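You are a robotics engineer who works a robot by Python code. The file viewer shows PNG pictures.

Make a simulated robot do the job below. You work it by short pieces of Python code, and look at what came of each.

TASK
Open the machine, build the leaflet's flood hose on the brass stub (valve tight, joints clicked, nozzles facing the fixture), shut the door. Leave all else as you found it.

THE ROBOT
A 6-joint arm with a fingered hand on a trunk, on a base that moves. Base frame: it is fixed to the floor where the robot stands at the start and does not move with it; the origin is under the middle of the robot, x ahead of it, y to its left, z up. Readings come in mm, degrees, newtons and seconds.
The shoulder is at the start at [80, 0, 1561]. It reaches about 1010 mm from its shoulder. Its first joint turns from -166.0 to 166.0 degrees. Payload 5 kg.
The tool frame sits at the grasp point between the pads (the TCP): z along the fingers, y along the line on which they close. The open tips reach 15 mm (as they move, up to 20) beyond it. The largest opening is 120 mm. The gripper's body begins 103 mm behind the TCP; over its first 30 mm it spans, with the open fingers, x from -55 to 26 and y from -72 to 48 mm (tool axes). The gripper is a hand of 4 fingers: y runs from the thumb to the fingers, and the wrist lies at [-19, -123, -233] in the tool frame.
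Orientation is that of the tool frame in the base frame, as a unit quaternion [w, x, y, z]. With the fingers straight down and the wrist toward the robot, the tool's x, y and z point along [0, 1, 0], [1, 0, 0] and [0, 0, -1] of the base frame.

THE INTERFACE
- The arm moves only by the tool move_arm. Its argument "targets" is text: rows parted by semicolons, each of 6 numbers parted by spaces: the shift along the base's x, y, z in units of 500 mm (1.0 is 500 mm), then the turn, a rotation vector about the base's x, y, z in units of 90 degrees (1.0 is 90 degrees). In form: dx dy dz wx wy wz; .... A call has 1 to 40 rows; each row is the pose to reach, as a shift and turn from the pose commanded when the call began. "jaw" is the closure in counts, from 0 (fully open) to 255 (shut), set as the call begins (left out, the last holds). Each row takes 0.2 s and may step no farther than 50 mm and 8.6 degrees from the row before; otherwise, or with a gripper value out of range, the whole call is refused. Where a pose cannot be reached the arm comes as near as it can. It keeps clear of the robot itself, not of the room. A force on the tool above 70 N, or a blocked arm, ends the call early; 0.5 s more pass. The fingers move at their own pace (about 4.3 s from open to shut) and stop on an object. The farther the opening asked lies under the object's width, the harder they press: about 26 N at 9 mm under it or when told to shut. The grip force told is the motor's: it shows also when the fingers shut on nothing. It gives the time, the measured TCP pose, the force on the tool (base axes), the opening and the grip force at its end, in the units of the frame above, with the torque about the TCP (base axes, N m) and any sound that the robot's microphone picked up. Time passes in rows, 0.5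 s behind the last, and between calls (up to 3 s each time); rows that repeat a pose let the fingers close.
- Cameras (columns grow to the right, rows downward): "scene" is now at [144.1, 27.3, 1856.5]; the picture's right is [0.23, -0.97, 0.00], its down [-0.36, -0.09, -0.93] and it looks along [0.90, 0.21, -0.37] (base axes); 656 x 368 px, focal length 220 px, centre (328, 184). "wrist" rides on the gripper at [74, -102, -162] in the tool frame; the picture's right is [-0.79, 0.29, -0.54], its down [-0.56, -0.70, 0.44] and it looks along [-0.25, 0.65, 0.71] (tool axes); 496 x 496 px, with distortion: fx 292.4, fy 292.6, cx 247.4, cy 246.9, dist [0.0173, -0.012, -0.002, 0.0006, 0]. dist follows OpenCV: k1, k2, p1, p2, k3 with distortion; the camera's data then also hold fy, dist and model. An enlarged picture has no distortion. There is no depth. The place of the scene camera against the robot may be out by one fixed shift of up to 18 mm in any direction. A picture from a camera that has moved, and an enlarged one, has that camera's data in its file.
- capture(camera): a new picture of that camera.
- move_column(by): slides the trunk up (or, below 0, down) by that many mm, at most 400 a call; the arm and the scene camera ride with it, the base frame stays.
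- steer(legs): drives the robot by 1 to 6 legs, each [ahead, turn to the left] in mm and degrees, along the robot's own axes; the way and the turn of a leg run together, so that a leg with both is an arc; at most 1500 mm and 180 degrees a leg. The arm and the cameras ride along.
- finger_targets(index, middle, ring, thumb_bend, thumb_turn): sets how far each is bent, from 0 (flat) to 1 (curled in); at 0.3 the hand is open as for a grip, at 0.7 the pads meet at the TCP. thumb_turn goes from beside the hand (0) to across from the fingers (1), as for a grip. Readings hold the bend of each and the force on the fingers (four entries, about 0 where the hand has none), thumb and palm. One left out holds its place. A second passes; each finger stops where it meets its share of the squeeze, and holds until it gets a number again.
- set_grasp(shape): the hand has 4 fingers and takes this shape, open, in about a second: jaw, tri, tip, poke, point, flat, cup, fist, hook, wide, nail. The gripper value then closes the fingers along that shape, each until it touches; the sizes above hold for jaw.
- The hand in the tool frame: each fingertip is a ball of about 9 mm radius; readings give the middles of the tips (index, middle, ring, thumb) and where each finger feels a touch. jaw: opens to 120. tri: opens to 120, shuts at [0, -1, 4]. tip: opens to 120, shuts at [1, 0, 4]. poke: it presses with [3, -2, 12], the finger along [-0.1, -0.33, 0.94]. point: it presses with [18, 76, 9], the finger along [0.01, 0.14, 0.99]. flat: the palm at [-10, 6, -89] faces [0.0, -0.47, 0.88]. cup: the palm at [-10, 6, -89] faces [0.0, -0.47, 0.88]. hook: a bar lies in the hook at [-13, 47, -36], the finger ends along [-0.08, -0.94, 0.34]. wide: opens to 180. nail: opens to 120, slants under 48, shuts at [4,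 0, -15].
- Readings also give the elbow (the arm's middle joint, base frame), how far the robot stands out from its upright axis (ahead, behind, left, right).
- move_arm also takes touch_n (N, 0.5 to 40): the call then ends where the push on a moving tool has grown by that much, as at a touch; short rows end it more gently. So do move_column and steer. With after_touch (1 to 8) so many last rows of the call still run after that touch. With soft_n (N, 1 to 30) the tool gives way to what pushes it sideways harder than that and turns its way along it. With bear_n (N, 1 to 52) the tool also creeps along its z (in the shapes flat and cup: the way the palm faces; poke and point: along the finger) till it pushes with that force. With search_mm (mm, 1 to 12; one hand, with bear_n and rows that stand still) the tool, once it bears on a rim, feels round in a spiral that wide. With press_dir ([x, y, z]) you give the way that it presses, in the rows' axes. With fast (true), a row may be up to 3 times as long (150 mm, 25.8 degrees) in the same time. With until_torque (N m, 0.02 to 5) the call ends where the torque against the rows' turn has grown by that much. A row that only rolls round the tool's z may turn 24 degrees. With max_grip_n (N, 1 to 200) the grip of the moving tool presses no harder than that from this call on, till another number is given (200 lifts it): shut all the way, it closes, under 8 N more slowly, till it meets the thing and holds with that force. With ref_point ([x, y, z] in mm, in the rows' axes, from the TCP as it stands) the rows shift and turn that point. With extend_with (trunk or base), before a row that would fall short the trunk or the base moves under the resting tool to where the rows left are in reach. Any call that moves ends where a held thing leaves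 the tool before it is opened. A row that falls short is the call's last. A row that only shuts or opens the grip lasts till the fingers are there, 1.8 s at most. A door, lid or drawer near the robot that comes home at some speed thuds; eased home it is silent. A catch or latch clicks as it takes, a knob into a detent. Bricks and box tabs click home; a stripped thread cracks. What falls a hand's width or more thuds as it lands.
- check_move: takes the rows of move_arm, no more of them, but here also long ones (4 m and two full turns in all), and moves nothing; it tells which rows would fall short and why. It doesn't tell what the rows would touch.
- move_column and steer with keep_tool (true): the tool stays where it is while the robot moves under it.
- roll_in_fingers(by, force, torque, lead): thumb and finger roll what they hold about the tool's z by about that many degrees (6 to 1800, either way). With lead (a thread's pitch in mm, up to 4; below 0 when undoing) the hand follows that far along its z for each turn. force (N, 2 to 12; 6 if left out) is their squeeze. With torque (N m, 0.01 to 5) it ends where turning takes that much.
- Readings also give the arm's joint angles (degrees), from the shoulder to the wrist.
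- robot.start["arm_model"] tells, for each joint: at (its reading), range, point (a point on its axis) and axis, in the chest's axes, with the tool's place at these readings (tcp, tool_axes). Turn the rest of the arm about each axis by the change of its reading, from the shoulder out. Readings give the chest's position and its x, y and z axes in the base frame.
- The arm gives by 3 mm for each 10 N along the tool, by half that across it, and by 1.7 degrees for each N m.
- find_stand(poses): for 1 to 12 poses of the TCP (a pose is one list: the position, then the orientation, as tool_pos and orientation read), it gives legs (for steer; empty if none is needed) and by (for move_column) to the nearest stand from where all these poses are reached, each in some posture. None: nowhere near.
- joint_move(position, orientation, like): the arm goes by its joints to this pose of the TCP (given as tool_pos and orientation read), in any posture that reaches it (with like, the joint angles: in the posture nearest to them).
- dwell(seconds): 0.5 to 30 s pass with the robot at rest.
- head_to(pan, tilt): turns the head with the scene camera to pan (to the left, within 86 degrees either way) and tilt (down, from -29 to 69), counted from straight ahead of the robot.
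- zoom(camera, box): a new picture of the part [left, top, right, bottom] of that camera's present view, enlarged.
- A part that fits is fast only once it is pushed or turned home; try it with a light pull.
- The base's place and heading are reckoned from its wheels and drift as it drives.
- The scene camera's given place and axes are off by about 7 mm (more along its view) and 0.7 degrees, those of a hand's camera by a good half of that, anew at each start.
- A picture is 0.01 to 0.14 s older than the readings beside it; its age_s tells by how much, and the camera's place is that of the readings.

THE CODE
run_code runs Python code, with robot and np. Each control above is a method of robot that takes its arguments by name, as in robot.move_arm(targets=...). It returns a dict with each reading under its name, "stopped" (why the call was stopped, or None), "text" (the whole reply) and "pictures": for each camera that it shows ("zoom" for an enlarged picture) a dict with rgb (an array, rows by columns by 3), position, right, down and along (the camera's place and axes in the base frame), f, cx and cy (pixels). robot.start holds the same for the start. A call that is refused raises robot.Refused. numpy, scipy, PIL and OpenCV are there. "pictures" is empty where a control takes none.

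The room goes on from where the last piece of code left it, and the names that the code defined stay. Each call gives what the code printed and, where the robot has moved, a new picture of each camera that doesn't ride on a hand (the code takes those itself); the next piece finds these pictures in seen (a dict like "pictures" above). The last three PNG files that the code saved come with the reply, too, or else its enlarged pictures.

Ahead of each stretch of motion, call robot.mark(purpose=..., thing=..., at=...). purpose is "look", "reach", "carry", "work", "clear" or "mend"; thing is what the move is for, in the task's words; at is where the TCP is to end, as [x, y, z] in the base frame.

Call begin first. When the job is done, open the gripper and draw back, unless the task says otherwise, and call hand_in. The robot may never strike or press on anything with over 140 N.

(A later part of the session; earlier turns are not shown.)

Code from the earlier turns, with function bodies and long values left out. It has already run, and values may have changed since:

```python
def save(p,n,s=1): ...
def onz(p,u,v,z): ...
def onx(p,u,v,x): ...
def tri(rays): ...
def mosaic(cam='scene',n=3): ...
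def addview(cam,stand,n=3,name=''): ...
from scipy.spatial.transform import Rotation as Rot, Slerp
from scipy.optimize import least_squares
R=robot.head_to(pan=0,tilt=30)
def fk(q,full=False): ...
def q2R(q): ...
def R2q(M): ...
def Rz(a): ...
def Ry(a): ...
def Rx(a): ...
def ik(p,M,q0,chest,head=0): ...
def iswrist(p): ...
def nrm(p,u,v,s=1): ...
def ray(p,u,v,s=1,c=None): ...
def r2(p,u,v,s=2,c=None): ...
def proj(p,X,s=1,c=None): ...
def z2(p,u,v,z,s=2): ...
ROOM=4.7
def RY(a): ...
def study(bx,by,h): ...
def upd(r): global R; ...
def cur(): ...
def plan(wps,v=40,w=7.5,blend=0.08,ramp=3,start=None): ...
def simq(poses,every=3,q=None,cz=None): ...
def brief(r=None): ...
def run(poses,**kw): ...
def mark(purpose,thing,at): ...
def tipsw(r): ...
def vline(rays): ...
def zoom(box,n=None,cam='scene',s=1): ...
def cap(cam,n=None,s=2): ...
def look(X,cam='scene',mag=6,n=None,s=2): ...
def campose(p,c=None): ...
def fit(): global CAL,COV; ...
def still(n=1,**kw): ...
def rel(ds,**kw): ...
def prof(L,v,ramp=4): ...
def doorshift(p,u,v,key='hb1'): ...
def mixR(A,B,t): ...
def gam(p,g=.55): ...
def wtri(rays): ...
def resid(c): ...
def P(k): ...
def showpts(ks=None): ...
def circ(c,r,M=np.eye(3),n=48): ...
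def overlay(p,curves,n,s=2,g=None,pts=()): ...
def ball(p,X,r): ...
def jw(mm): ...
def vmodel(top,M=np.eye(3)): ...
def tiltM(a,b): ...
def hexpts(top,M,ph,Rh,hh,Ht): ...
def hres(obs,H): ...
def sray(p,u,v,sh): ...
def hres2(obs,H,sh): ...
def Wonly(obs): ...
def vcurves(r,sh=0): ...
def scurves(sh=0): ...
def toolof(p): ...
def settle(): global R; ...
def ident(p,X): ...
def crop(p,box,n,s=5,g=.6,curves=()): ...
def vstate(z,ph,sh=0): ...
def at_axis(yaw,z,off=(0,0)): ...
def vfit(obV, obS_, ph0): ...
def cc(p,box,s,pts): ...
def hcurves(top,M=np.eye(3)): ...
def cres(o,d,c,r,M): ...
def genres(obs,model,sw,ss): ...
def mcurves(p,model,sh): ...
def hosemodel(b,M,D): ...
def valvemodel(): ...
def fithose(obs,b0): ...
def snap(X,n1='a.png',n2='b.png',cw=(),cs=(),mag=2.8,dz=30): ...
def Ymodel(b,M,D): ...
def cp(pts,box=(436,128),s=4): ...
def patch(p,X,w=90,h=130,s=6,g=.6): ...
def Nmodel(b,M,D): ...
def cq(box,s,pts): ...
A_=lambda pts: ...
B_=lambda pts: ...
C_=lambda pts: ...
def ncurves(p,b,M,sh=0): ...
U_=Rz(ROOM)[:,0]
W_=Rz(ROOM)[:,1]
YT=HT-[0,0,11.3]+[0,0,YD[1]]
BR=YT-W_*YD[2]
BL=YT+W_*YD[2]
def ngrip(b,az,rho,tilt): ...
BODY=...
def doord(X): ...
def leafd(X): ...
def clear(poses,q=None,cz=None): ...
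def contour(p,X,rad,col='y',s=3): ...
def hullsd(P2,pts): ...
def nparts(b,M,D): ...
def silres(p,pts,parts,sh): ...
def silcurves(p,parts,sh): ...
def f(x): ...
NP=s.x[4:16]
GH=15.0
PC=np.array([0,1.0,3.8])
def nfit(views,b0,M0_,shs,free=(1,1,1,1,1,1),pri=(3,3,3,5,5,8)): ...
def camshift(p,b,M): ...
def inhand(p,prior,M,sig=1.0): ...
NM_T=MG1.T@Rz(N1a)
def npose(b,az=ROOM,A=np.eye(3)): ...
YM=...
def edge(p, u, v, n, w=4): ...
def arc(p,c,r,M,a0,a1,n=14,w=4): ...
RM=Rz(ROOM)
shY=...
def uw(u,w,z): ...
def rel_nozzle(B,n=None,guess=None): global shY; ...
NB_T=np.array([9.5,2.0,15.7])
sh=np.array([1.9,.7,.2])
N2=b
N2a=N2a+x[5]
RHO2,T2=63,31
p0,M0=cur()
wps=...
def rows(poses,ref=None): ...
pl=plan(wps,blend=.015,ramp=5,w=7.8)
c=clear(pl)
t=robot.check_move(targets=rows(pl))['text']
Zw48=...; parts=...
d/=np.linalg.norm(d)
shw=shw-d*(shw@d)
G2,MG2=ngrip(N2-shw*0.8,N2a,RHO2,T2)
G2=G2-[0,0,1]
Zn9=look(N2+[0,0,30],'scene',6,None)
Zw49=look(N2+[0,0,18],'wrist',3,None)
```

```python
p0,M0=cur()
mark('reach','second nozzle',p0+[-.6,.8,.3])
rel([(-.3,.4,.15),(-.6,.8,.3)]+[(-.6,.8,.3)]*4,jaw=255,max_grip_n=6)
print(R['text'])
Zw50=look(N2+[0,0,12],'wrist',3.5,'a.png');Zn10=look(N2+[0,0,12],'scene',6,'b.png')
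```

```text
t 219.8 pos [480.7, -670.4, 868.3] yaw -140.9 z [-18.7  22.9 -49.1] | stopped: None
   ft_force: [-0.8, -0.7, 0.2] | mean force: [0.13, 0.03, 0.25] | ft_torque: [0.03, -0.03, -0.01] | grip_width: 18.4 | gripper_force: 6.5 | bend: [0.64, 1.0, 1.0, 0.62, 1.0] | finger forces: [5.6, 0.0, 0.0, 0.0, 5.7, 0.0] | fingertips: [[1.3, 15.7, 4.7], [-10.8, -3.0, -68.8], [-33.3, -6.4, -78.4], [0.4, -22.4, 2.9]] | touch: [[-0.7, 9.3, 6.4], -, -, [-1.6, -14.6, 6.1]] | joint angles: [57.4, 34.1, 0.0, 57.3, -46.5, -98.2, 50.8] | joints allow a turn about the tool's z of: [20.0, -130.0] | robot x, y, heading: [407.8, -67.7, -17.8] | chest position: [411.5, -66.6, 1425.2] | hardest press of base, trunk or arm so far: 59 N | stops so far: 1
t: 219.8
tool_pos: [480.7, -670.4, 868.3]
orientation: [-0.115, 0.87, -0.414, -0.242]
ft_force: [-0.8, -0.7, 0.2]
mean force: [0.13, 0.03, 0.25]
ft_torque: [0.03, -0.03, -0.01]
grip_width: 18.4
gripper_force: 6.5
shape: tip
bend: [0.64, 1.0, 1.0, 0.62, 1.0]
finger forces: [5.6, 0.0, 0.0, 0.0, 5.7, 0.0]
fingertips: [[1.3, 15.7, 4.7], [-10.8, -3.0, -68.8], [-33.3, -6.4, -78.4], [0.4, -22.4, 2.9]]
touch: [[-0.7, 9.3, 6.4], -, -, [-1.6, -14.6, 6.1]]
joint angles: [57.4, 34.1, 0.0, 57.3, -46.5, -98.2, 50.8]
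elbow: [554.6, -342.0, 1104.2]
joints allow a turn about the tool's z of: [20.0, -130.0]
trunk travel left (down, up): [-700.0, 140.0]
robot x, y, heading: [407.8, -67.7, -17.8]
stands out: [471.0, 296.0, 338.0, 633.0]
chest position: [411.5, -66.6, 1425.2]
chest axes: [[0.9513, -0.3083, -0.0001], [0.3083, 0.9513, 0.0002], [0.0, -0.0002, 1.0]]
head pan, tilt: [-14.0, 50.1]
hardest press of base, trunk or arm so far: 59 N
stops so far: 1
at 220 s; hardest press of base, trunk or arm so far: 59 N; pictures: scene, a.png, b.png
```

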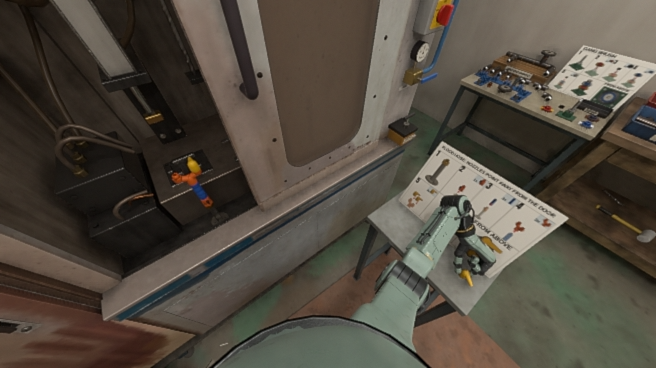

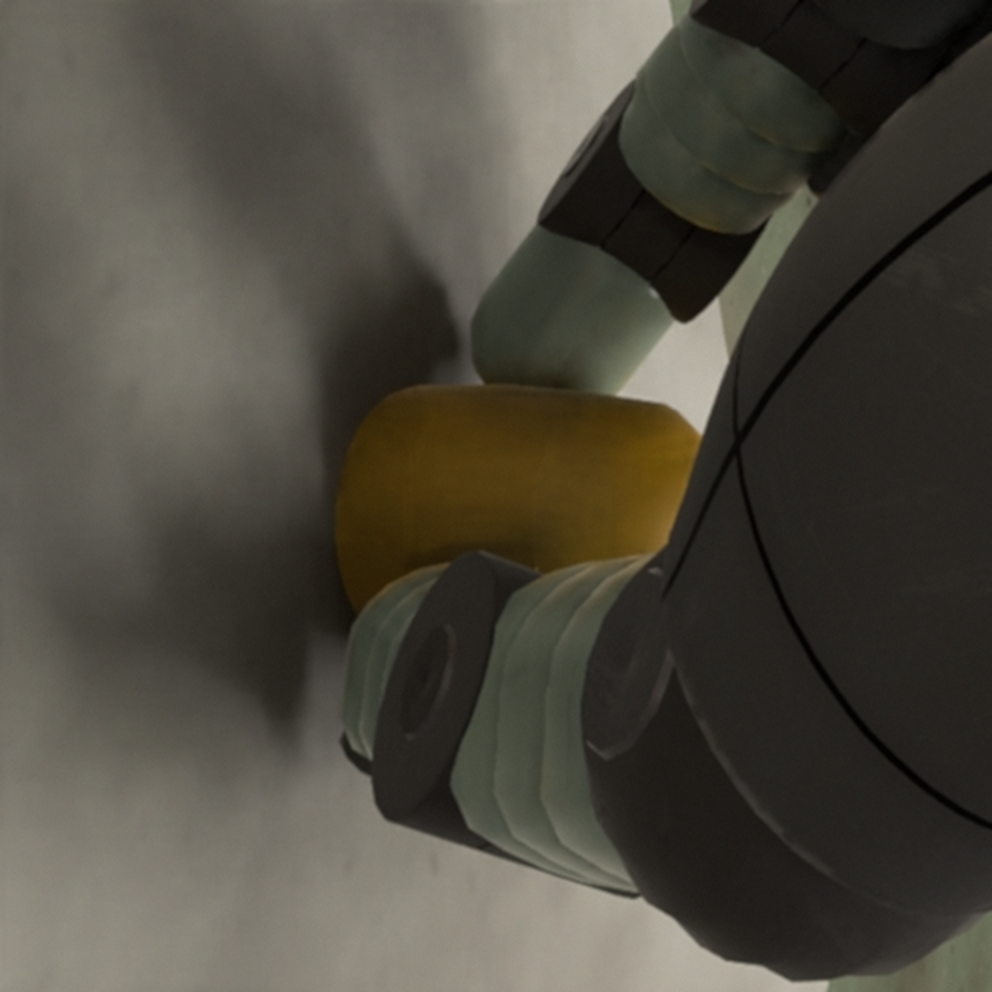

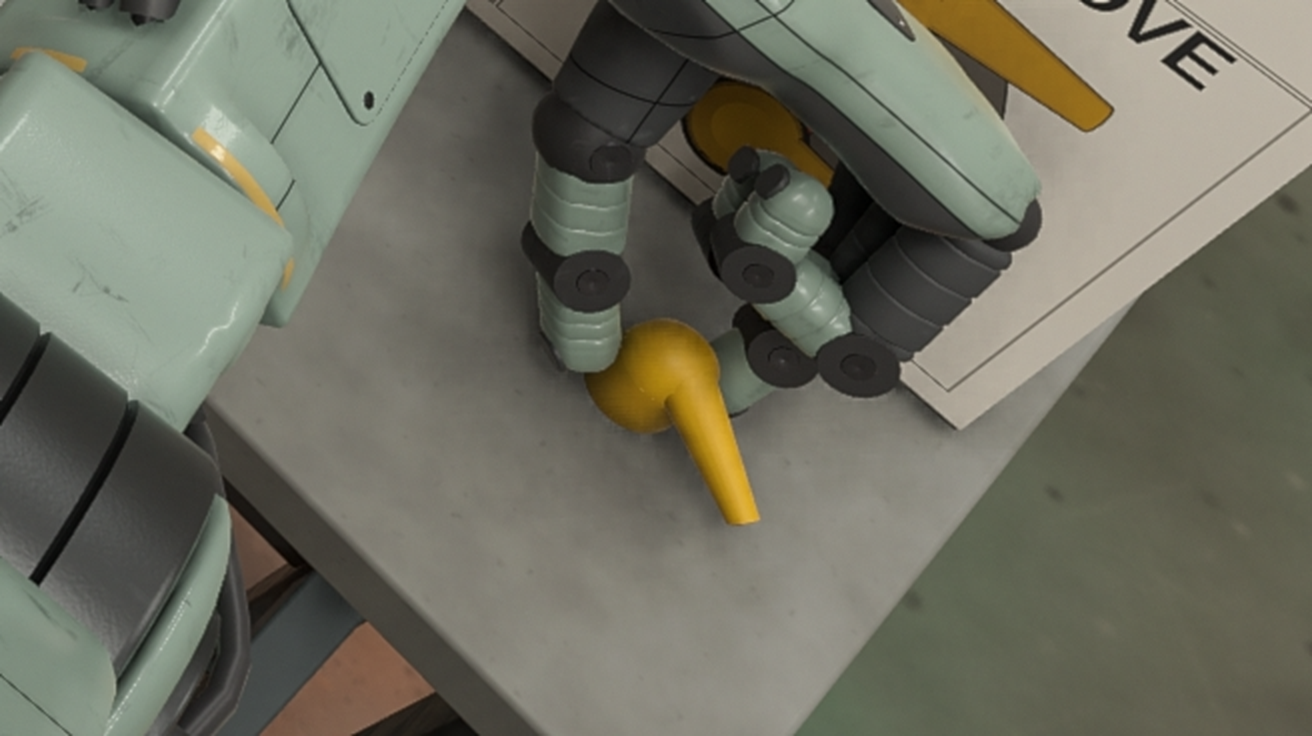

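```python
print('old',NB_T,NM_T)
NM_T1,NB_T1=NM_T.copy(),NB_T.copy()
o,Mt=toolof(Zw50)
NM_T=MG2.T@Rz(N2a)
print('from world',Mt.T@(N2-o), 'PC',PC,'GH',GH,'NP',NP)
prior=np.array([7.3,-2.6,17.])
NB_T=inhand(Zw50,prior,Mt@NM_T,sig=2.0);print(NB_T)
nb=o+Mt@NB_T;nM=Mt@NM_T
overlay(Zw50,silcurves(Zw50,nparts(nb,nM,NP),0)+[circ(nb,12.71,nM)],'a.png',g=.7)
s9=camshift(Zn9,N2,Rz(N2a));print('scene shift before',s9)
print(nfit([Zn9],N2,Rz(N2a),[s9])[2:])
print(nfit([Zn10],N2,Rz(N2a),[s9])[2:])
overlay(Zn10,silcurves(Zn10,nparts(N2,Rz(N2a),NP),s9),'b.png',g=.8)
overlay(Zn9,silcurves(Zn9,nparts(N2,Rz(N2a),NP),s9),'c.png',g=.8)
```

```text
old [ 9.5  2.  15.7] [[-0.6  0.3 -0.7]
 [ 0.5  0.9  0. ]
 [ 0.6 -0.3 -0.7]]
from world [ 7.1 -1.5 15.7] PC [0.  1.  3.8] GH 15.0 NP [12.2 12.6 12.6 28.1 10.9 31.1  6.5 27.2 16.1 41.5  8.1  3.8]
[ 4.7 -2.2 16.9]
code79:5: RuntimeWarning: divide by zero encountered in divide
  sat=(r-b)/(r+8);h=(g-b)/(r-b+1)
scene shift before [ 1.9  0.2 -0.3]
(array([ 0.4, -0.1, -0.7,  1.4, -1.5,  0.3]), array([0.3, 1.4, 2.1, 1. , 0.7, 0.6]), np.float64(0.9714285714285714))
(array([ 1.8,  3.7, -0.2,  0. , -0.9,  3.8]), array([0.3, 1.4, 2.2, 1. , 0.7, 0.6]), np.float64(0.9))
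at 220 s; hardest press of base, trunk or arm so far: 59 N; pictures: a.png, b.png, c.png
```

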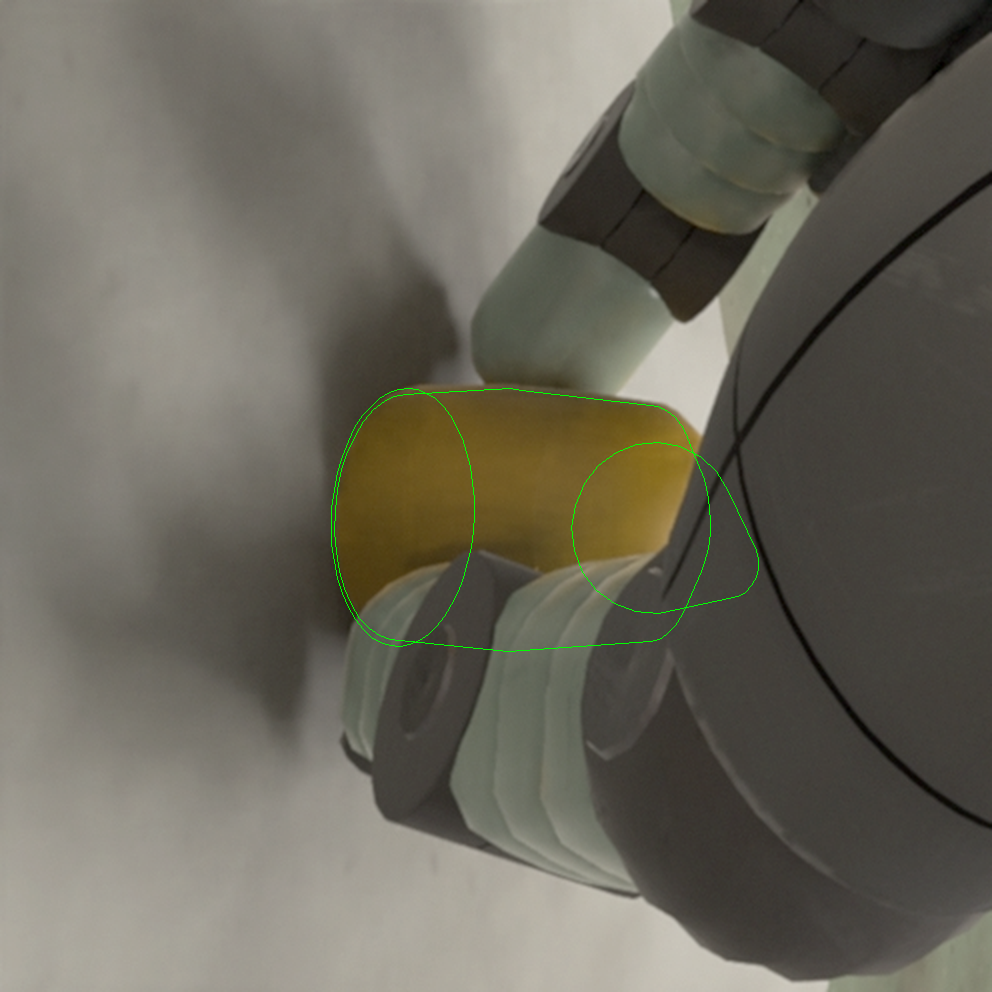

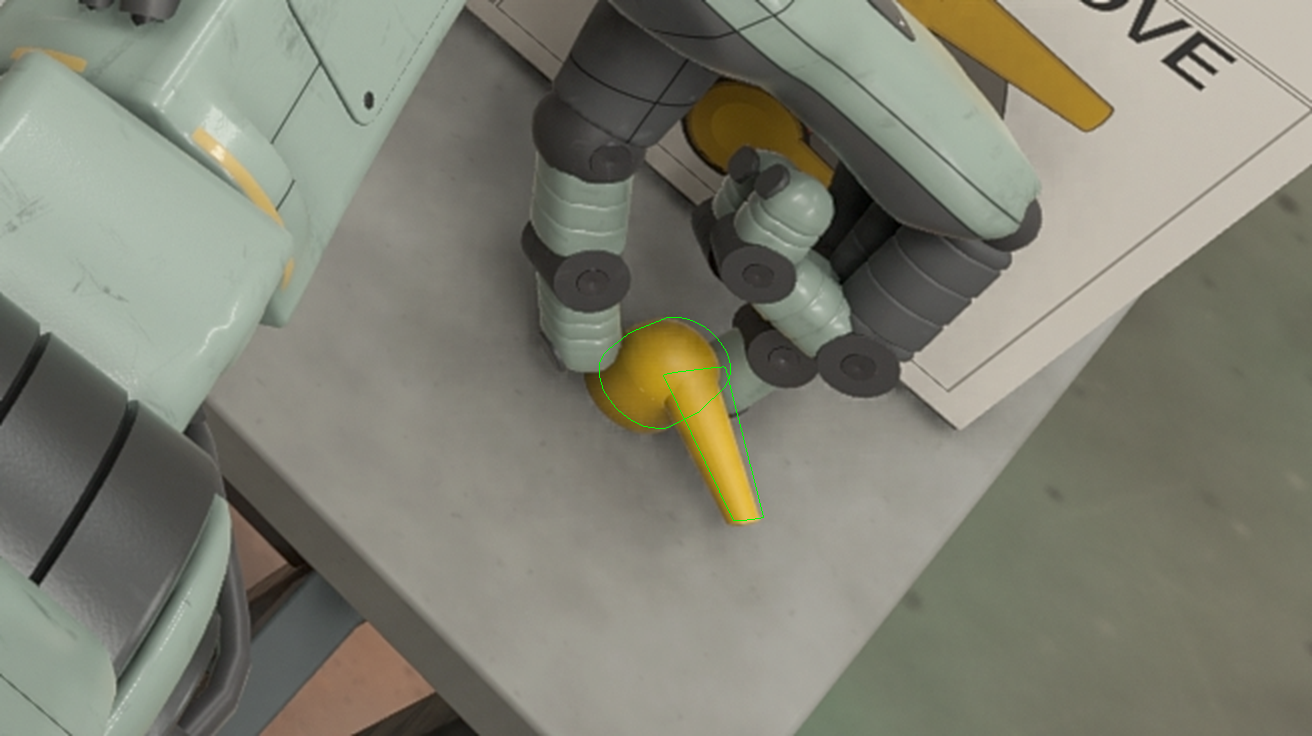

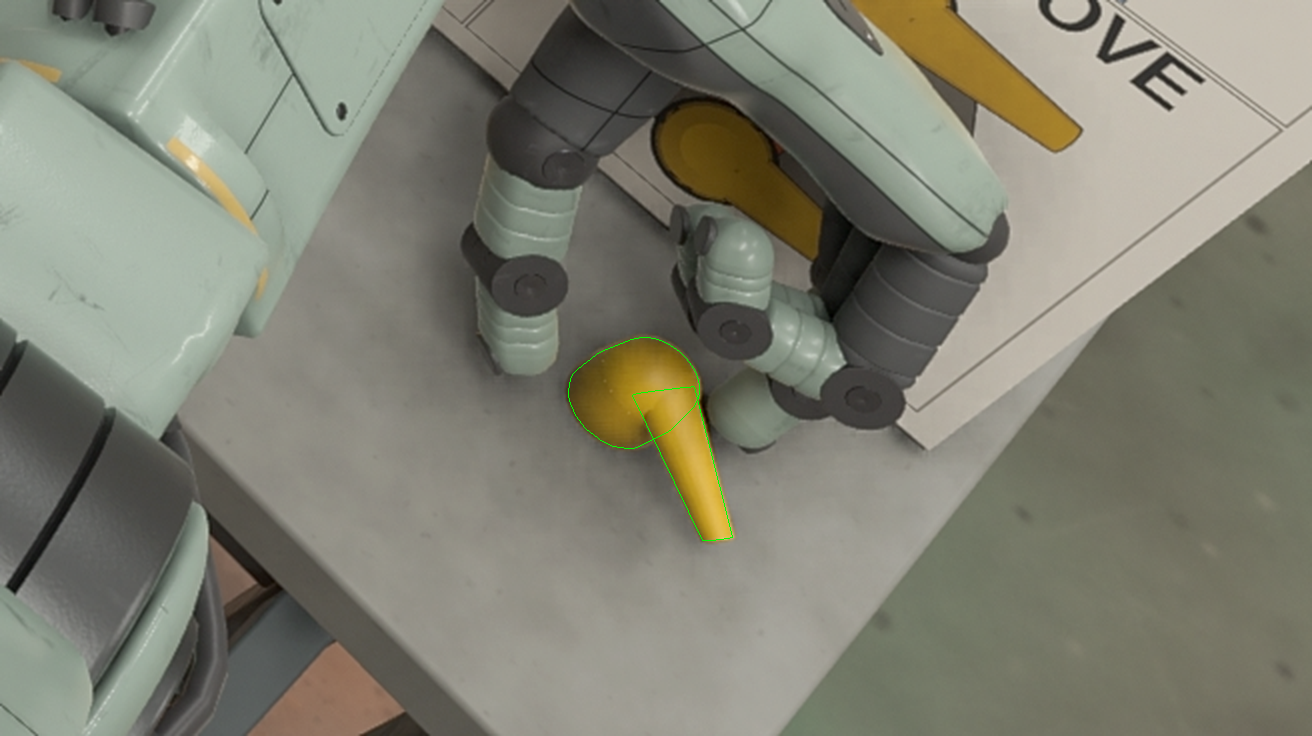

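```python
NM_T=MG2.T@Rz(N2a+3.5)
NB_T=inhand(Zw50,np.array([5.5,-2.8,17.]),Mt@NM_T,sig=1.5);print(NB_T)
p0,M0=cur()
print('BODY',BODY)
B=BL
wps=[(p0+[8,20,65],M0),npose((640,-560,935),205),npose((830,-390,985),280),npose((985,-60,1085),338),npose(B-U_*75+W_*14+[0,0,26],358),npose(B+[0,0,16],ROOM)]
pl=plan(wps);print(len(pl),clear(pl))
# clearance to nozzle 1 and spout-to-door
n1=np.vstack(nparts(BR-[0,0,11.5],RM,NP))
def handpts(p,M):
    return [(p+M@np.array(c),r) for c,r in BODY]+[(p+M@np.array(c),r) for c,r in [((1.3,15.7,4.7),9),((.4,-22.4,2.9),9),((0,-35,-20),12),((0,-45,-45),14),((4,30,-12),12)]]
for i,(p,M) in enumerate(pl):
    Q=np.vstack(nparts(p+M@NB_T,M@NM_T,NP))
    d1=min(np.linalg.norm(n1-X,axis=1).min()-r for X,r in handpts(p,M))
    d2=np.linalg.norm(n1[:,None]-Q[None],axis=2).min()
    print(i,p.round(),'hand-n1',round(d1),'noz-n1',round(d2),'noz-door',round(min(doord(x) for x in Q[::6])),'noz-leaf',round(min(leafd(x) for x in Q[::6])))
print(robot.check_move(targets=rows(pl[:40]))['text'])
```

```text
[ 4.7 -2.2 16.8]
BODY [((-19, -123, -233), 68), ((-19, -85, -183), 48), ((-15, -45, -130), 48), ((74, -102, -162), 26), ((0, -50, -50), 18), ((0, -55, -90), 28), ((-15, 20, -95), 45), ((0, 55, -45), 14), ((-33, 40, -55), 14), ((0, 35, 0), 11), ((0, -35, 0), 11)]
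34 {'q': array([ -24.8,   40.5,    0. ,  106.6,   17. , -102.2,  -57.5]), 'err': 0.0, 'j6': 109, 'door': 48, 'leaf': 23}
0 [ 483. -666.  881.] hand-n1 740 noz-n1 936 noz-door 539 noz-leaf 51
1 [ 490. -657.  905.] hand-n1 725 noz-n1 919 noz-door 532 noz-leaf 67
2 [ 511. -639.  931.] hand-n1 685 noz-n1 886 noz-door 509 noz-leaf 94
3 [ 537. -623.  939.] hand-n1 642 noz-n1 855 noz-door 482 noz-leaf 109
4 [ 563. -608.  942.] hand-n1 603 noz-n1 827 noz-door 456 noz-leaf 122
5 [ 589. -594.  945.] hand-n1 566 noz-n1 800 noz-door 429 noz-leaf 134
6 [ 614. -579.  948.] hand-n1 532 noz-n1 772 noz-door 404 noz-leaf 146
7 [ 638. -564.  952.] hand-n1 502 noz-n1 745 noz-door 379 noz-leaf 158
8 [ 659. -548.  956.] hand-n1 475 noz-n1 719 noz-door 357 noz-leaf 172
9 [ 679. -530.  961.] hand-n1 453 noz-n1 693 noz-door 337 noz-leaf 183
10 [ 698. -513.  966.] hand-n1 434 noz-n1 667 noz-door 317 noz-leaf 196
11 [ 717. -495.  971.] hand-n1 418 noz-n1 642 noz-door 297 noz-leaf 208
12 [ 736. -478.  976.] hand-n1 406 noz-n1 616 noz-door 277 noz-leaf 221
13 [ 755. -460.  981.] hand-n1 396 noz-n1 590 noz-door 257 noz-leaf 235
14 [ 774. -442.  986.] hand-n1 389 noz-n1 565 noz-door 237 noz-leaf 250
15 [ 793. -425.  991.] hand-n1 380 noz-n1 539 noz-door 218 noz-leaf 265
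16 [ 812. -406.  996.] hand-n1 374 noz-n1 512 noz-door 199 noz-leaf 281
17 [ 831. -382. 1003.] hand-n1 368 noz-n1 481 noz-door 181 noz-leaf 304
18 [ 849. -350. 1013.] hand-n1 347 noz-n1 443 noz-door 163 noz-leaf 338
19 [ 866. -315. 1023.] hand-n1 310 noz-n1 405 noz-door 149 noz-leaf 376
20 [ 882. -280. 1034.] hand-n1 274 noz-n1 367 noz-door 139 noz-leaf 415
21 [ 898. -245. 1044.] hand-n1 240 noz-n1 330 noz-door 131 noz-leaf 456
22 [ 914. -210. 1055.] hand-n1 209 noz-n1 293 noz-door 108 noz-leaf 498
23 [ 930. -175. 1066.] hand-n1 180 noz-n1 258 noz-door 85 noz-leaf 540
24 [ 945. -140. 1076.] hand-n1 155 noz-n1 221 noz-door 63 noz-leaf 583
25 [ 962. -105. 1087.] hand-n1 130 noz-n1 181 noz-door 45 noz-leaf 623
26 [ 979.  -72. 1101.] hand-n1 113 noz-n1 143 noz-door 53 noz-leaf 662
27 [ 997.  -42. 1120.] hand-n1 97 noz-n1 107 noz-door 80 noz-leaf 700
28 [1017.  -16. 1144.] hand-n1 90 noz-n1 77 noz-door 107 noz-leaf 737
29 [1037.    7. 1168.] hand-n1 84 noz-n1 58 noz-door 133 noz-leaf 773
30 [1064.   28. 1190.] hand-n1 79 noz-n1 49 noz-door 151 noz-leaf 807
31 [1101.   36. 1198.] hand-n1 53 noz-n1 46 noz-door 162 noz-leaf 829
32 [1128.   36. 1197.] hand-n1 29 noz-n1 36 noz-door 167 noz-leaf 837
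33 [1141.   35. 1196.] hand-n1 19 noz-n1 33 noz-door 171 noz-leaf 841
every row is in reach
fingertips at the last pose, as now bent (base frame): [[1148.0, 50.0, 1191.0], [1115.0, 45.0, 1261.0], [1127.0, 36.0, 1280.0], [1132.0, 15.0, 1194.0]]
at 220 s; hardest press of base, trunk or arm so far: 59 N; pictures: scene
```

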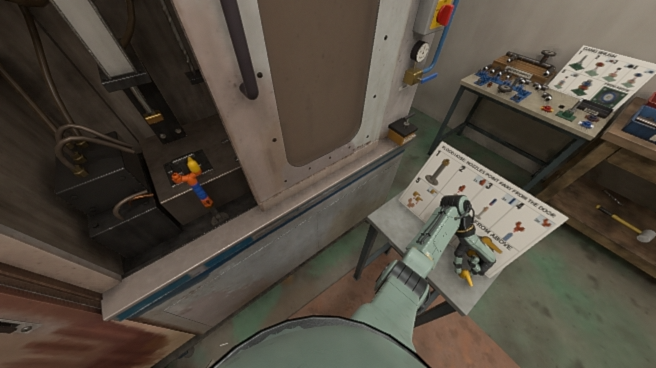

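```python
mark('carry','second nozzle',pl[-1][0])
run(pl)
print(R['text'])
Zw51=look(BL+[0,0,0],'wrist',3.0,'a.png');Zn11=look(BL+[0,0,0],'scene',5,'b.png')
```

```text
t 227.8 pos [1141.5, 35.1, 1194.7] yaw 64.4 z [ 26.4 -12.5 -49.3] | stopped: None
   ft_force: [-0.1, -0.3, -0.1] | ft_torque: [0.0, -0.01, 0.0] | grip_width: 18.3 | gripper_force: 5.7 | bend: [0.64, 1.0, 1.0, 0.62, 1.0] | finger forces: [5.8, 0.0, 0.1, 0.0, 6.0, 0.0] | fingertips: [[1.3, 15.7, 4.7], [-10.8, -3.0, -68.8], [-33.2, -5.2, -77.7], [0.4, -22.4, 2.9]] | touch: [[-0.9, 9.5, 7.1], -, -, [-0.6, -15.9, 5.2]] | joint angles: [-24.5, 40.6, 0.0, 106.6, 17.6, -102.4, -57.4] | joints allow a turn about the tool's z of: [150.0, -20.0] | robot x, y, heading: [407.9, -67.7, -17.8] | chest position: [411.6, -65.6, 1424.8] | hardest press of base, trunk or arm so far: 59 N | stops so far: 1
t: 227.8
tool_pos: [1141.5, 35.1, 1194.7]
orientation: [0.258, 0.214, 0.94, -0.057]
ft_force: [-0.1, -0.3, -0.1]
ft_torque: [0.0, -0.01, 0.0]
grip_width: 18.3
gripper_force: 5.7
shape: tip
bend: [0.64, 1.0, 1.0, 0.62, 1.0]
finger forces: [5.8, 0.0, 0.1, 0.0, 6.0, 0.0]
fingertips: [[1.3, 15.7, 4.7], [-10.8, -3.0, -68.8], [-33.2, -5.2, -77.7], [0.4, -22.4, 2.9]]
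touch: [[-0.9, 9.5, 7.1], -, -, [-0.6, -15.9, 5.2]]
joint angles: [-24.5, 40.6, 0.0, 106.6, 17.6, -102.4, -57.4]
elbow: [779.3, -56.5, 1136.7]
joints allow a turn about the tool's z of: [150.0, -20.0]
trunk travel left (down, up): [-700.0, 140.0]
robot x, y, heading: [407.9, -67.7, -17.8]
stands out: [693.0, 296.0, 380.0, 338.0]
chest position: [411.6, -65.6, 1424.8]
chest axes: [[0.9513, -0.3083, 0.0], [0.3083, 0.9513, -0.0001], [0.0001, 0.0001, 1.0]]
head pan, tilt: [-14.0, 50.1]
hardest press of base, trunk or arm so far: 59 N
stops so far: 1
at 228 s; hardest press of base, trunk or arm so far: 59 N; pictures: scene, a.png, b.png
```

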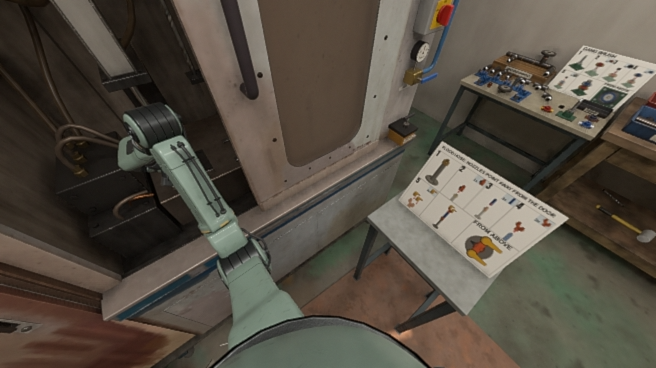

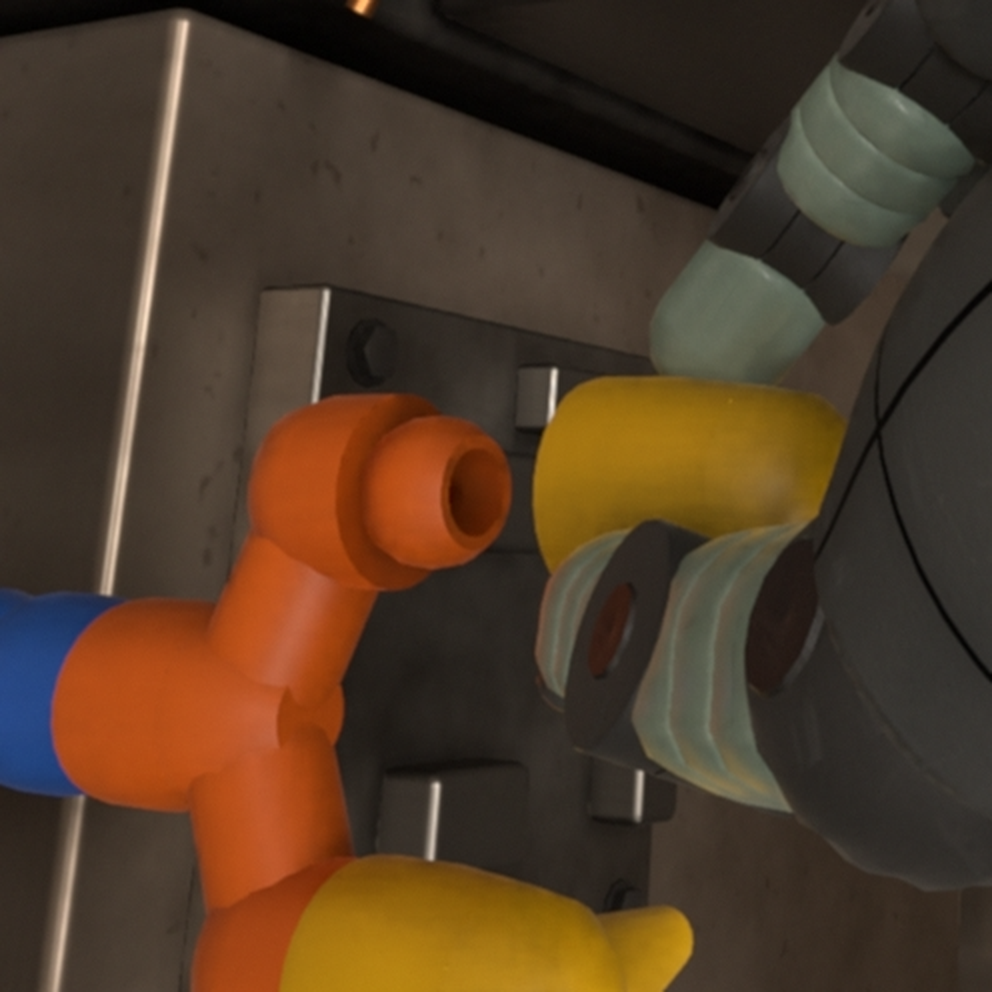

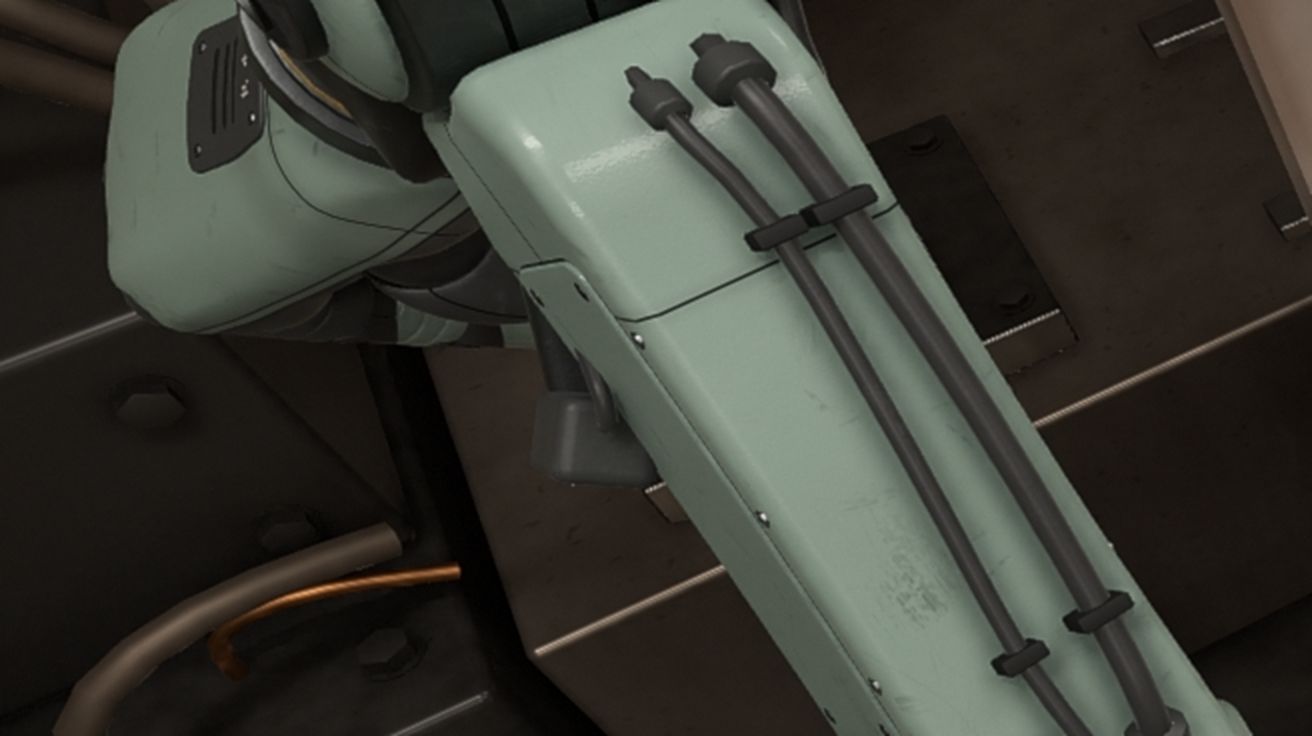

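```python
print(shY)
def rel2(n=None,bore=True):
    za=look(BL+[0,0,-8],'wrist',3.6,None);sh=shY.copy();B=BL
    m={**YM,'yb':(YM['yb'][0]+[0,0,.18],12.71,RM),'ys':(B-[0,0,11.65],12.24,RM),'yt':(B,5.1,RM)}
    for w in (9,6,4,2.5):
        o2=[('yb',arc(za,YM['yb'][0]+[0,0,.18]-sh,12.71,RM,100,265,16,w)),('ys',arc(za,B-[0,0,11.65]-sh,12.24,RM,110,250,12,min(w,3)))]
        if bore: o2.append(('yt',arc(za,B-sh,5.1,RM,0,340,14,min(w,3))))
        use=o2[:1] if w>5 else o2
        s=least_squares(lambda x:np.r_[genres([(za,a,b) for a,b in use],m,x,0),(x-shY)/1.5],sh,loss='soft_l1');sh=s.x
    c1=s.cost;p,M=toolof(za);nb=nb0=p+M@NB_T;nM=M@NM_T
    for w in (5,3):
        pts=arc(za,nb,12.71,nM,105,225,18,w)
        s=least_squares(lambda x:np.r_[genres([(za,'b',pts)],{'b':(x,12.71,nM)},0,0),(x-nb0)/1.],nb,loss='soft_l1');nb=s.x
    print('ball-socket (u,w,z)',RM.T@(B-sh-nb),'sh',sh,'in tool',ident(za,nb),round(c1,1),round(s.cost,1))
    if n: overlay(za,[circ(nb,12.71,nM),circ(B-sh,5.1),circ(B-[0,0,11.65]-sh,12.24),circ(m['yb'][0]-sh,12.71)]+silcurves(za,nparts(nb,nM,NP),0)[:1],n,g=.8)
    return za,sh,nb
za,sh,nb=rel2('a.png');rel2();rel2()
d=BL-np.array(za['position']);print('view dir (u,w,z)',(RM.T@d).round(0))
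```

```text
[-0.1 -0.7  3.6]
ball-socket (u,w,z) [  0.6  -0.7 -18.1] sh [-1.1 -0.7  3.8] in tool [ 4.6 -1.8 16.7] 7.3 0.3
ball-socket (u,w,z) [  0.6  -0.7 -18.2] sh [-1.2 -0.7  3.9] in tool [ 4.6 -1.8 16.7] 6.2 0.3
ball-socket (u,w,z) [  0.6  -0.7 -18.2] sh [-1.1 -0.7  3.8] in tool [ 4.6 -1.8 16.7] 6.9 0.3
view dir (u,w,z) [ 180.   10. -132.]
at 228 s; hardest press of base, trunk or arm so far: 59 N; pictures: a.png
```

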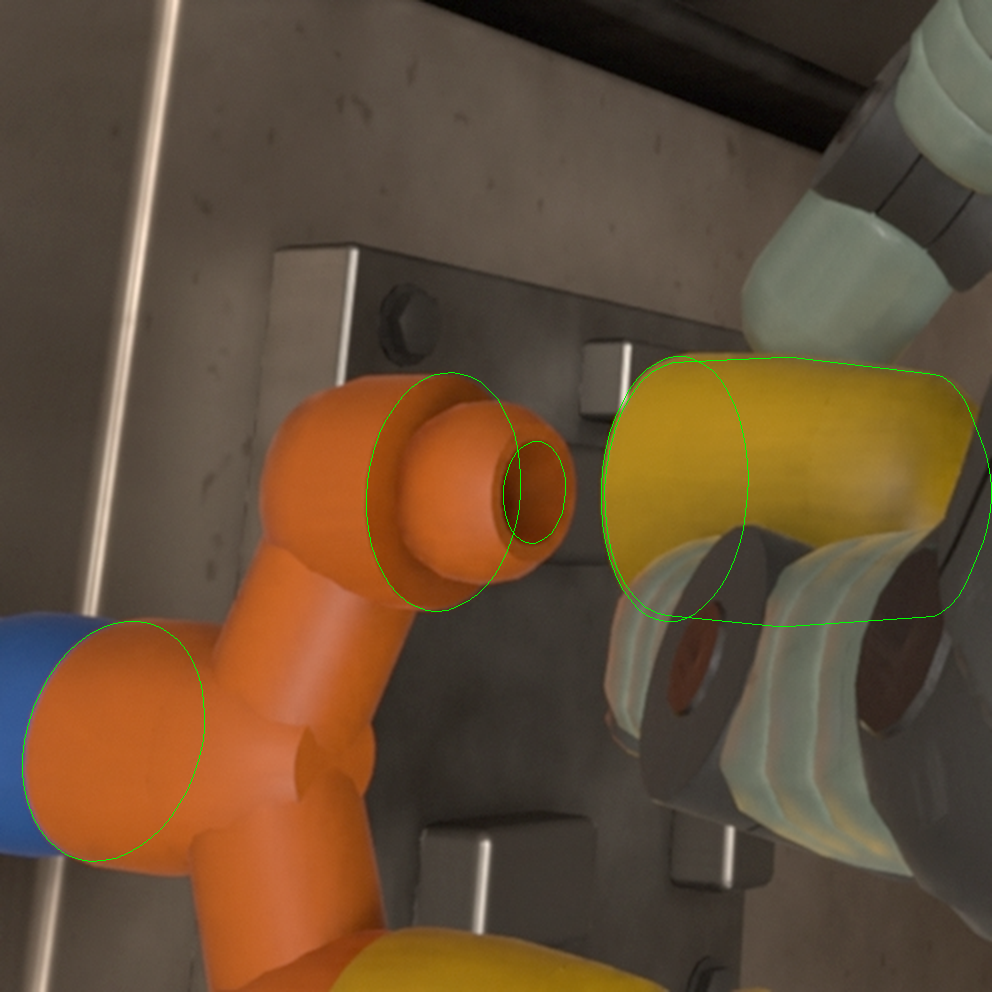

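```python
NB_T=np.array([4.6,-2.0,16.7]);shY=sh.copy()
p0,M0=cur()
mark('work','second nozzle onto the Y piece',p0+uw(.6,-.7,-29.7))
ds=[uw(.3,-.35,-5),uw(.6,-.7,-10),uw(.6,-.7,-14),uw(.6,-.7,-16.5)]+[uw(.6,-.7,-z) for z in (18,19,20,21,22,22,22,22)]
rel(ds,touch_n=2.0)
za,sh,nb=rel2('a.png',bore=False)
```

```text
t 230.4 pos [1139.8, 36.9, 1174.7] yaw 64.4 z [ 26.4 -12.5 -49.3] | stopped: None
   ft_force: [0.2, 0.6, -0.4] | mean force: [-0.18, -0.24, -0.3] | ft_torque: [-0.01, 0.02, 0.02] | grip_width: 18.3 | gripper_force: 5.7 | bend: [0.64, 1.0, 1.0, 0.62, 1.0] | finger forces: [5.7, 0.1, 0.1, 0.0, 6.0, 0.1] | fingertips: [[1.3, 15.7, 4.7], [-10.8, -3.0, -68.8], [-33.2, -5.2, -77.7], [0.4, -22.4, 2.9]] | touch: [[0.0, 9.4, 5.9], -, -, [-0.8, -15.2, 5.6]] | joint angles: [-24.6, 38.3, 0.0, 106.5, 17.4, -100.1, -58.1] | joints allow a turn about the tool's z of: [150.0, -30.0] | robot x, y, heading: [407.8, -67.7, -17.8] | chest position: [411.6, -65.6, 1424.8] | hardest press of base, trunk or arm so far: 59 N | stops so far: 1
code85:7: RuntimeWarning: invalid value encountered in divide
  e=c+n*(g@t)/g.sum();return tuple((e+.5)*2-.5)
Traceback (most recent call last):
  File "code98", line 6, in <module>
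    za,sh,nb=rel2('a.png',bore=False)
             ~~~~^^^^^^^^^^^^^^^^^^^^
  File "code97", line 9, in rel2
    s=least_squares(lambda x:np.r_[genres([(za,a,b) for a,b in use],m,x,0),(x-shY)/1.5],sh,loss='soft_l1');sh=s.x
ValueError: Residuals are not finite in the initial point.
at 230 s; hardest press of base, trunk or arm so far: 59 N; pictures: scene, 408_zoom.png
```

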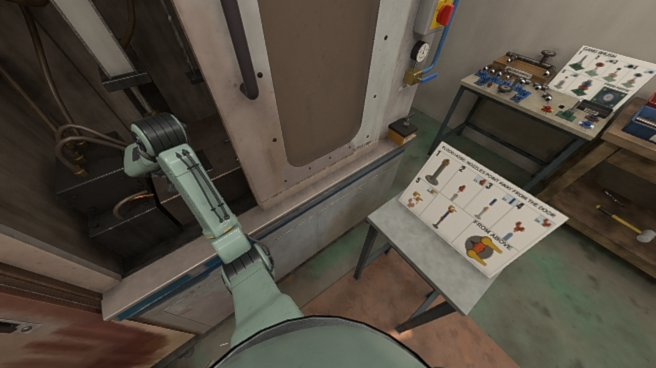

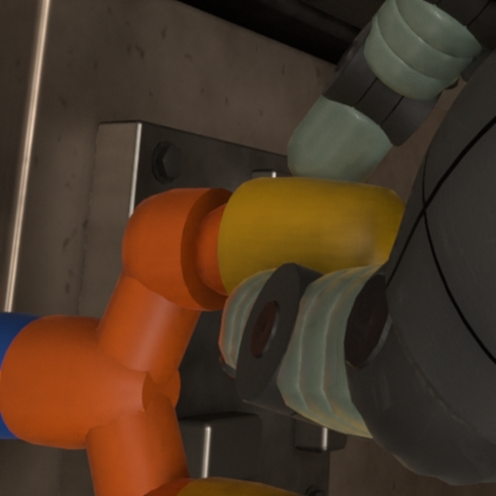

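```python
def rel2(n=None,bore=False):
    za=look(BL+[0,-10,-18],'wrist',3.6,None);sh=shY.copy();B=BL
    m={**YM,'yb':(YM['yb'][0]+[0,0,.18],12.71,RM),'ys':(B-[0,0,11.65],12.24,RM),'yt':(B,5.1,RM)}
    fin=lambda pts:[q for q in pts if np.isfinite(q).all()]
    for w in (12,7,4,2.5):
        o2=[('yb',fin(arc(za,YM['yb'][0]+[0,0,.18]-sh,12.71,RM,100,265,16,w))),('ys',fin(arc(za,B-[0,0,11.65]-sh,12.24,RM,110,250,12,min(w,3))))]
        use=o2[:1] if w>5 else o2
        s=least_squares(lambda x:np.r_[genres([(za,a,b) for a,b in use],m,x,0),(x-shY)/1.5],sh,loss='soft_l1');sh=s.x
    c1=s.cost;p,M=toolof(za);nb=nb0=p+M@NB_T;nM=M@NM_T
    for w in (5,3):
        pts=fin(arc(za,nb,12.71,nM,105,225,18,w))
        s=least_squares(lambda x:np.r_[genres([(za,'b',pts)],{'b':(x,12.71,nM)},0,0),(x-nb0)/1.],nb,loss='soft_l1');nb=s.x
    print('ball-socket (u,w,z)',RM.T@(B-sh-nb),'sh',sh,'in tool',ident(za,nb),round(c1,1),round(s.cost,1))
    if n: overlay(za,[circ(nb,12.71,nM),circ(B-[0,0,11.65]-sh,12.24),circ(m['yb'][0]-sh,12.71)],n,g=.8)
    return za,sh,nb
za,sh,nb=rel2('a.png');rel2();
```

```text
ball-socket (u,w,z) [ 2.  -1.   1.2] sh [0.1 0.2 3.6] in tool [ 4.6 -1.8 16.6] 1.4 0.1
ball-socket (u,w,z) [ 2.  -1.   1.2] sh [0.1 0.2 3.6] in tool [ 4.6 -1.8 16.6] 1.5 0.1
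at 230 s; hardest press of base, trunk or arm so far: 59 N; pictures: a.png
```

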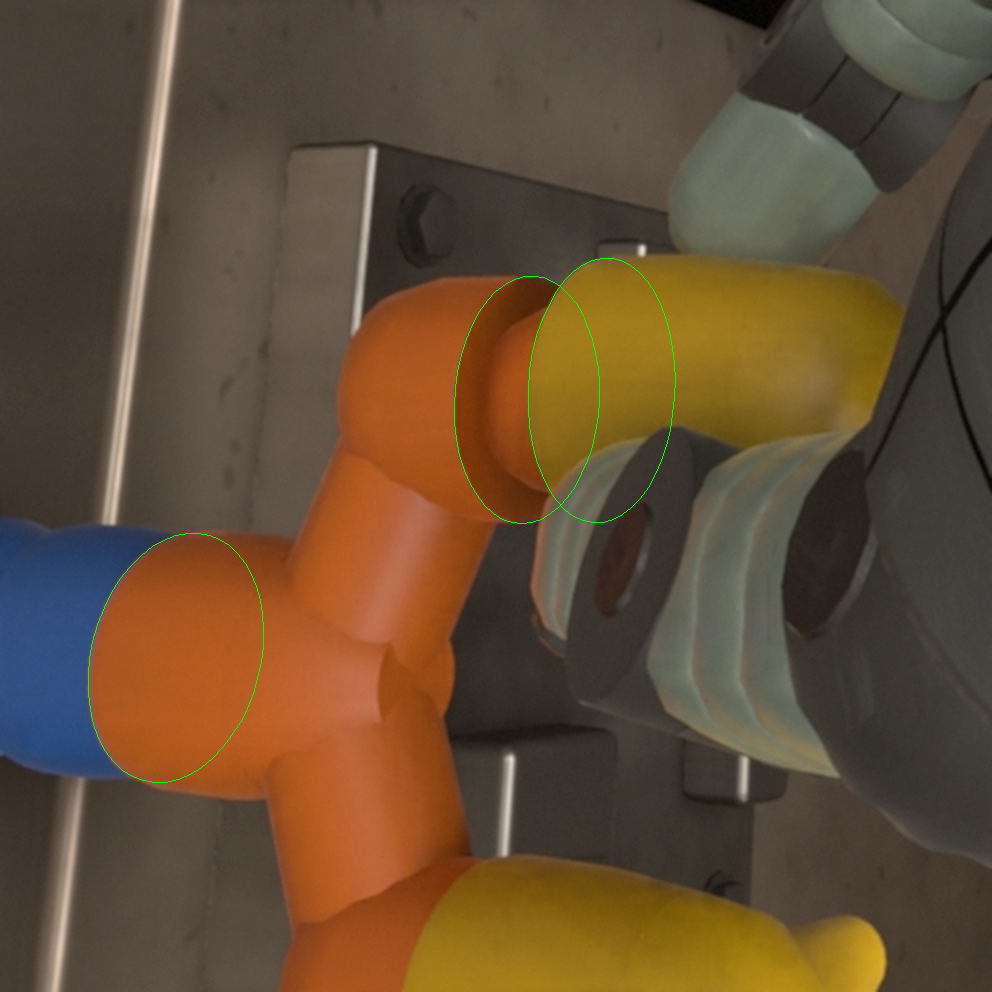

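```python
rel([uw(.4,-.5,-.7),uw(.8,-1,-1.5),uw(.8,-1,-2.3),uw(.8,-1,-3)]+[uw(.8,-1,-3)]*4,touch_n=2.0)
za,sh,nb=rel2('a.png')
```

```text
t 232.4 pos [1141.1, 35.2, 1171.0] yaw 64.4 z [ 26.4 -12.5 -49.3] | stopped: None
   ft_force: [-0.3, 0.3, -0.7] | mean force: [-0.45, -0.07, 0.15] | ft_torque: [-0.03, -0.02, 0.0] | grip_width: 18.4 | gripper_force: 5.7 | bend: [0.64, 1.0, 1.0, 0.62, 1.0] | finger forces: [5.7, 0.0, 0.0, 0.0, 5.9, 0.0] | fingertips: [[1.3, 15.7, 4.7], [-10.8, -3.0, -68.8], [-33.2, -5.2, -77.7], [0.4, -22.4, 2.9]] | touch: [[-0.4, 9.7, 6.4], -, -, [-1.8, -14.5, 5.1]] | joint angles: [-24.4, 38.1, 0.0, 106.2, 17.5, -99.7, -58.3] | joints allow a turn about the tool's z of: [150.0, -30.0] | robot x, y, heading: [407.8, -67.7, -17.8] | chest position: [411.5, -65.6, 1424.8] | hardest press of base, trunk or arm so far: 59 N | stops so far: 1
ball-socket (u,w,z) [1.1 0.3 4.3] sh [-1.  -0.3  3.1] in tool [ 4.8 -1.8 16.5] 0.8 0.7
at 232 s; hardest press of base, trunk or arm so far: 59 N; pictures: scene, a.png
```

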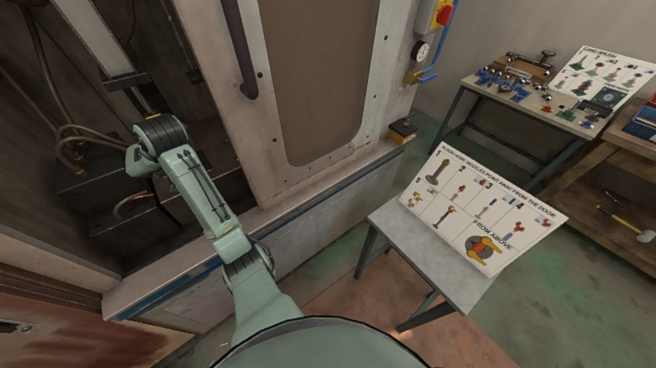

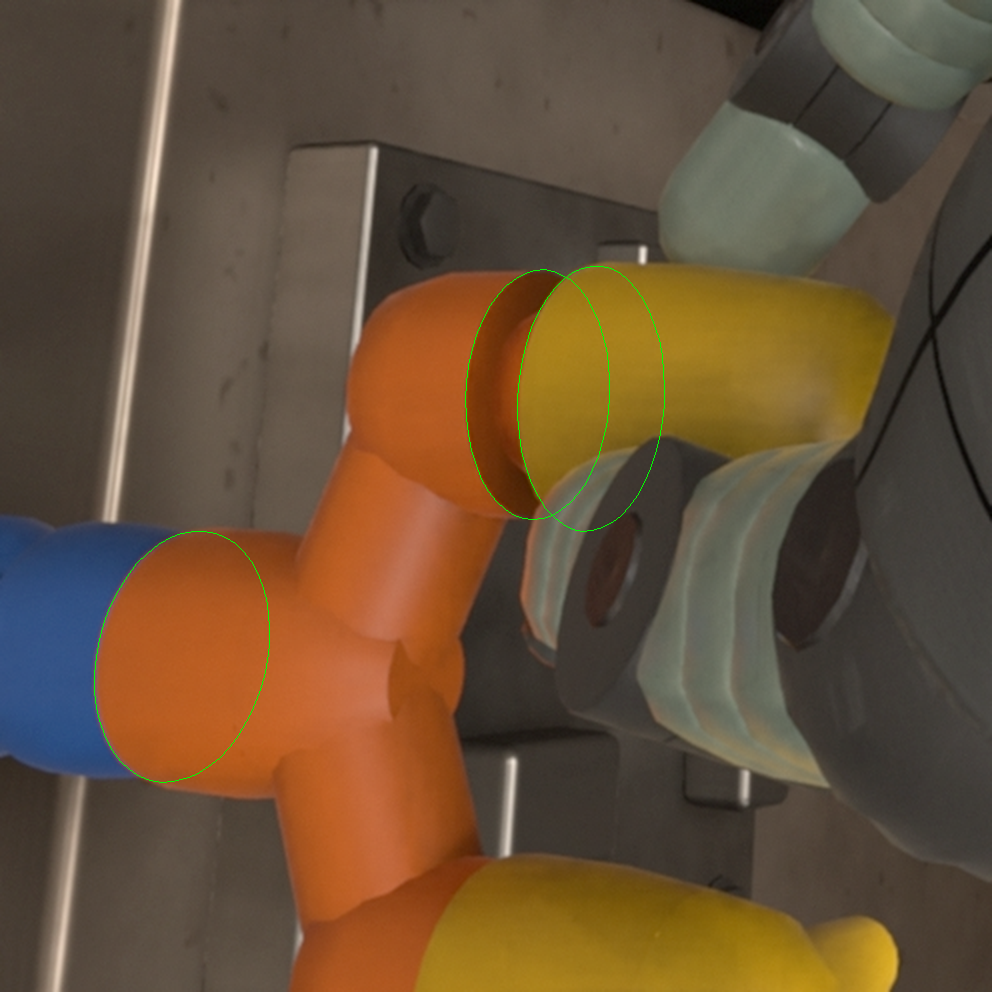

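```python
upd(robot.dwell(1.5));brief()
za,sh,nb=rel2();
```

```text
Traceback (most recent call last):
  File "code101", line 1, in <module>
    upd(robot.dwell(1.5));brief()
        ~~~~~~~~~~~^^^^^
TypeError: Robot.__getattr__.<locals>.call() takes 0 positional arguments but 1 was given
at 232 s; hardest press of base, trunk or arm so far: 59 N; pictures: none, as the robot has not moved
```

```python
upd(robot.dwell(seconds=1.2));brief()
za,sh,nb=rel2();
```

```text
t 233.6 pos [1141.1, 35.2, 1171.0] yaw 64.4 z [ 26.4 -12.5 -49.3] | stopped: None
   ft_force: [-0.2, 0.1, -0.1] | mean force: [-0.21, -0.29, 0.1] | ft_torque: [-0.01, 0.0, -0.03] | grip_width: 18.4 | gripper_force: 6.3 | bend: [0.64, 1.0, 1.0, 0.62, 1.0] | finger forces: [5.5, 0.0, 0.0, 0.0, 5.8, 0.1] | fingertips: [[1.3, 15.7, 4.7], [-10.8, -3.0, -68.8], [-33.2, -5.2, -77.7], [0.7, -23.3, 2.9]] | touch: [[0.0, 9.9, 5.7], -, -, [0.4, -14.5, 4.7]] | joint angles: [-24.4, 38.1, 0.0, 106.2, 17.5, -99.7, -58.3] | robot x, y, heading: [407.8, -67.7, -17.8] | chest position: [411.6, -65.6, 1424.8] | hardest press of base, trunk or arm so far: 59 N | stops so far: 1
ball-socket (u,w,z) [1.3 0.2 4.6] sh [-1.  -0.4  3.1] in tool [ 5.2 -1.8 16.6] 0.8 0.7
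at 234 s; hardest press of base, trunk or arm so far: 59 N; pictures: scene, 420_zoom.png
```

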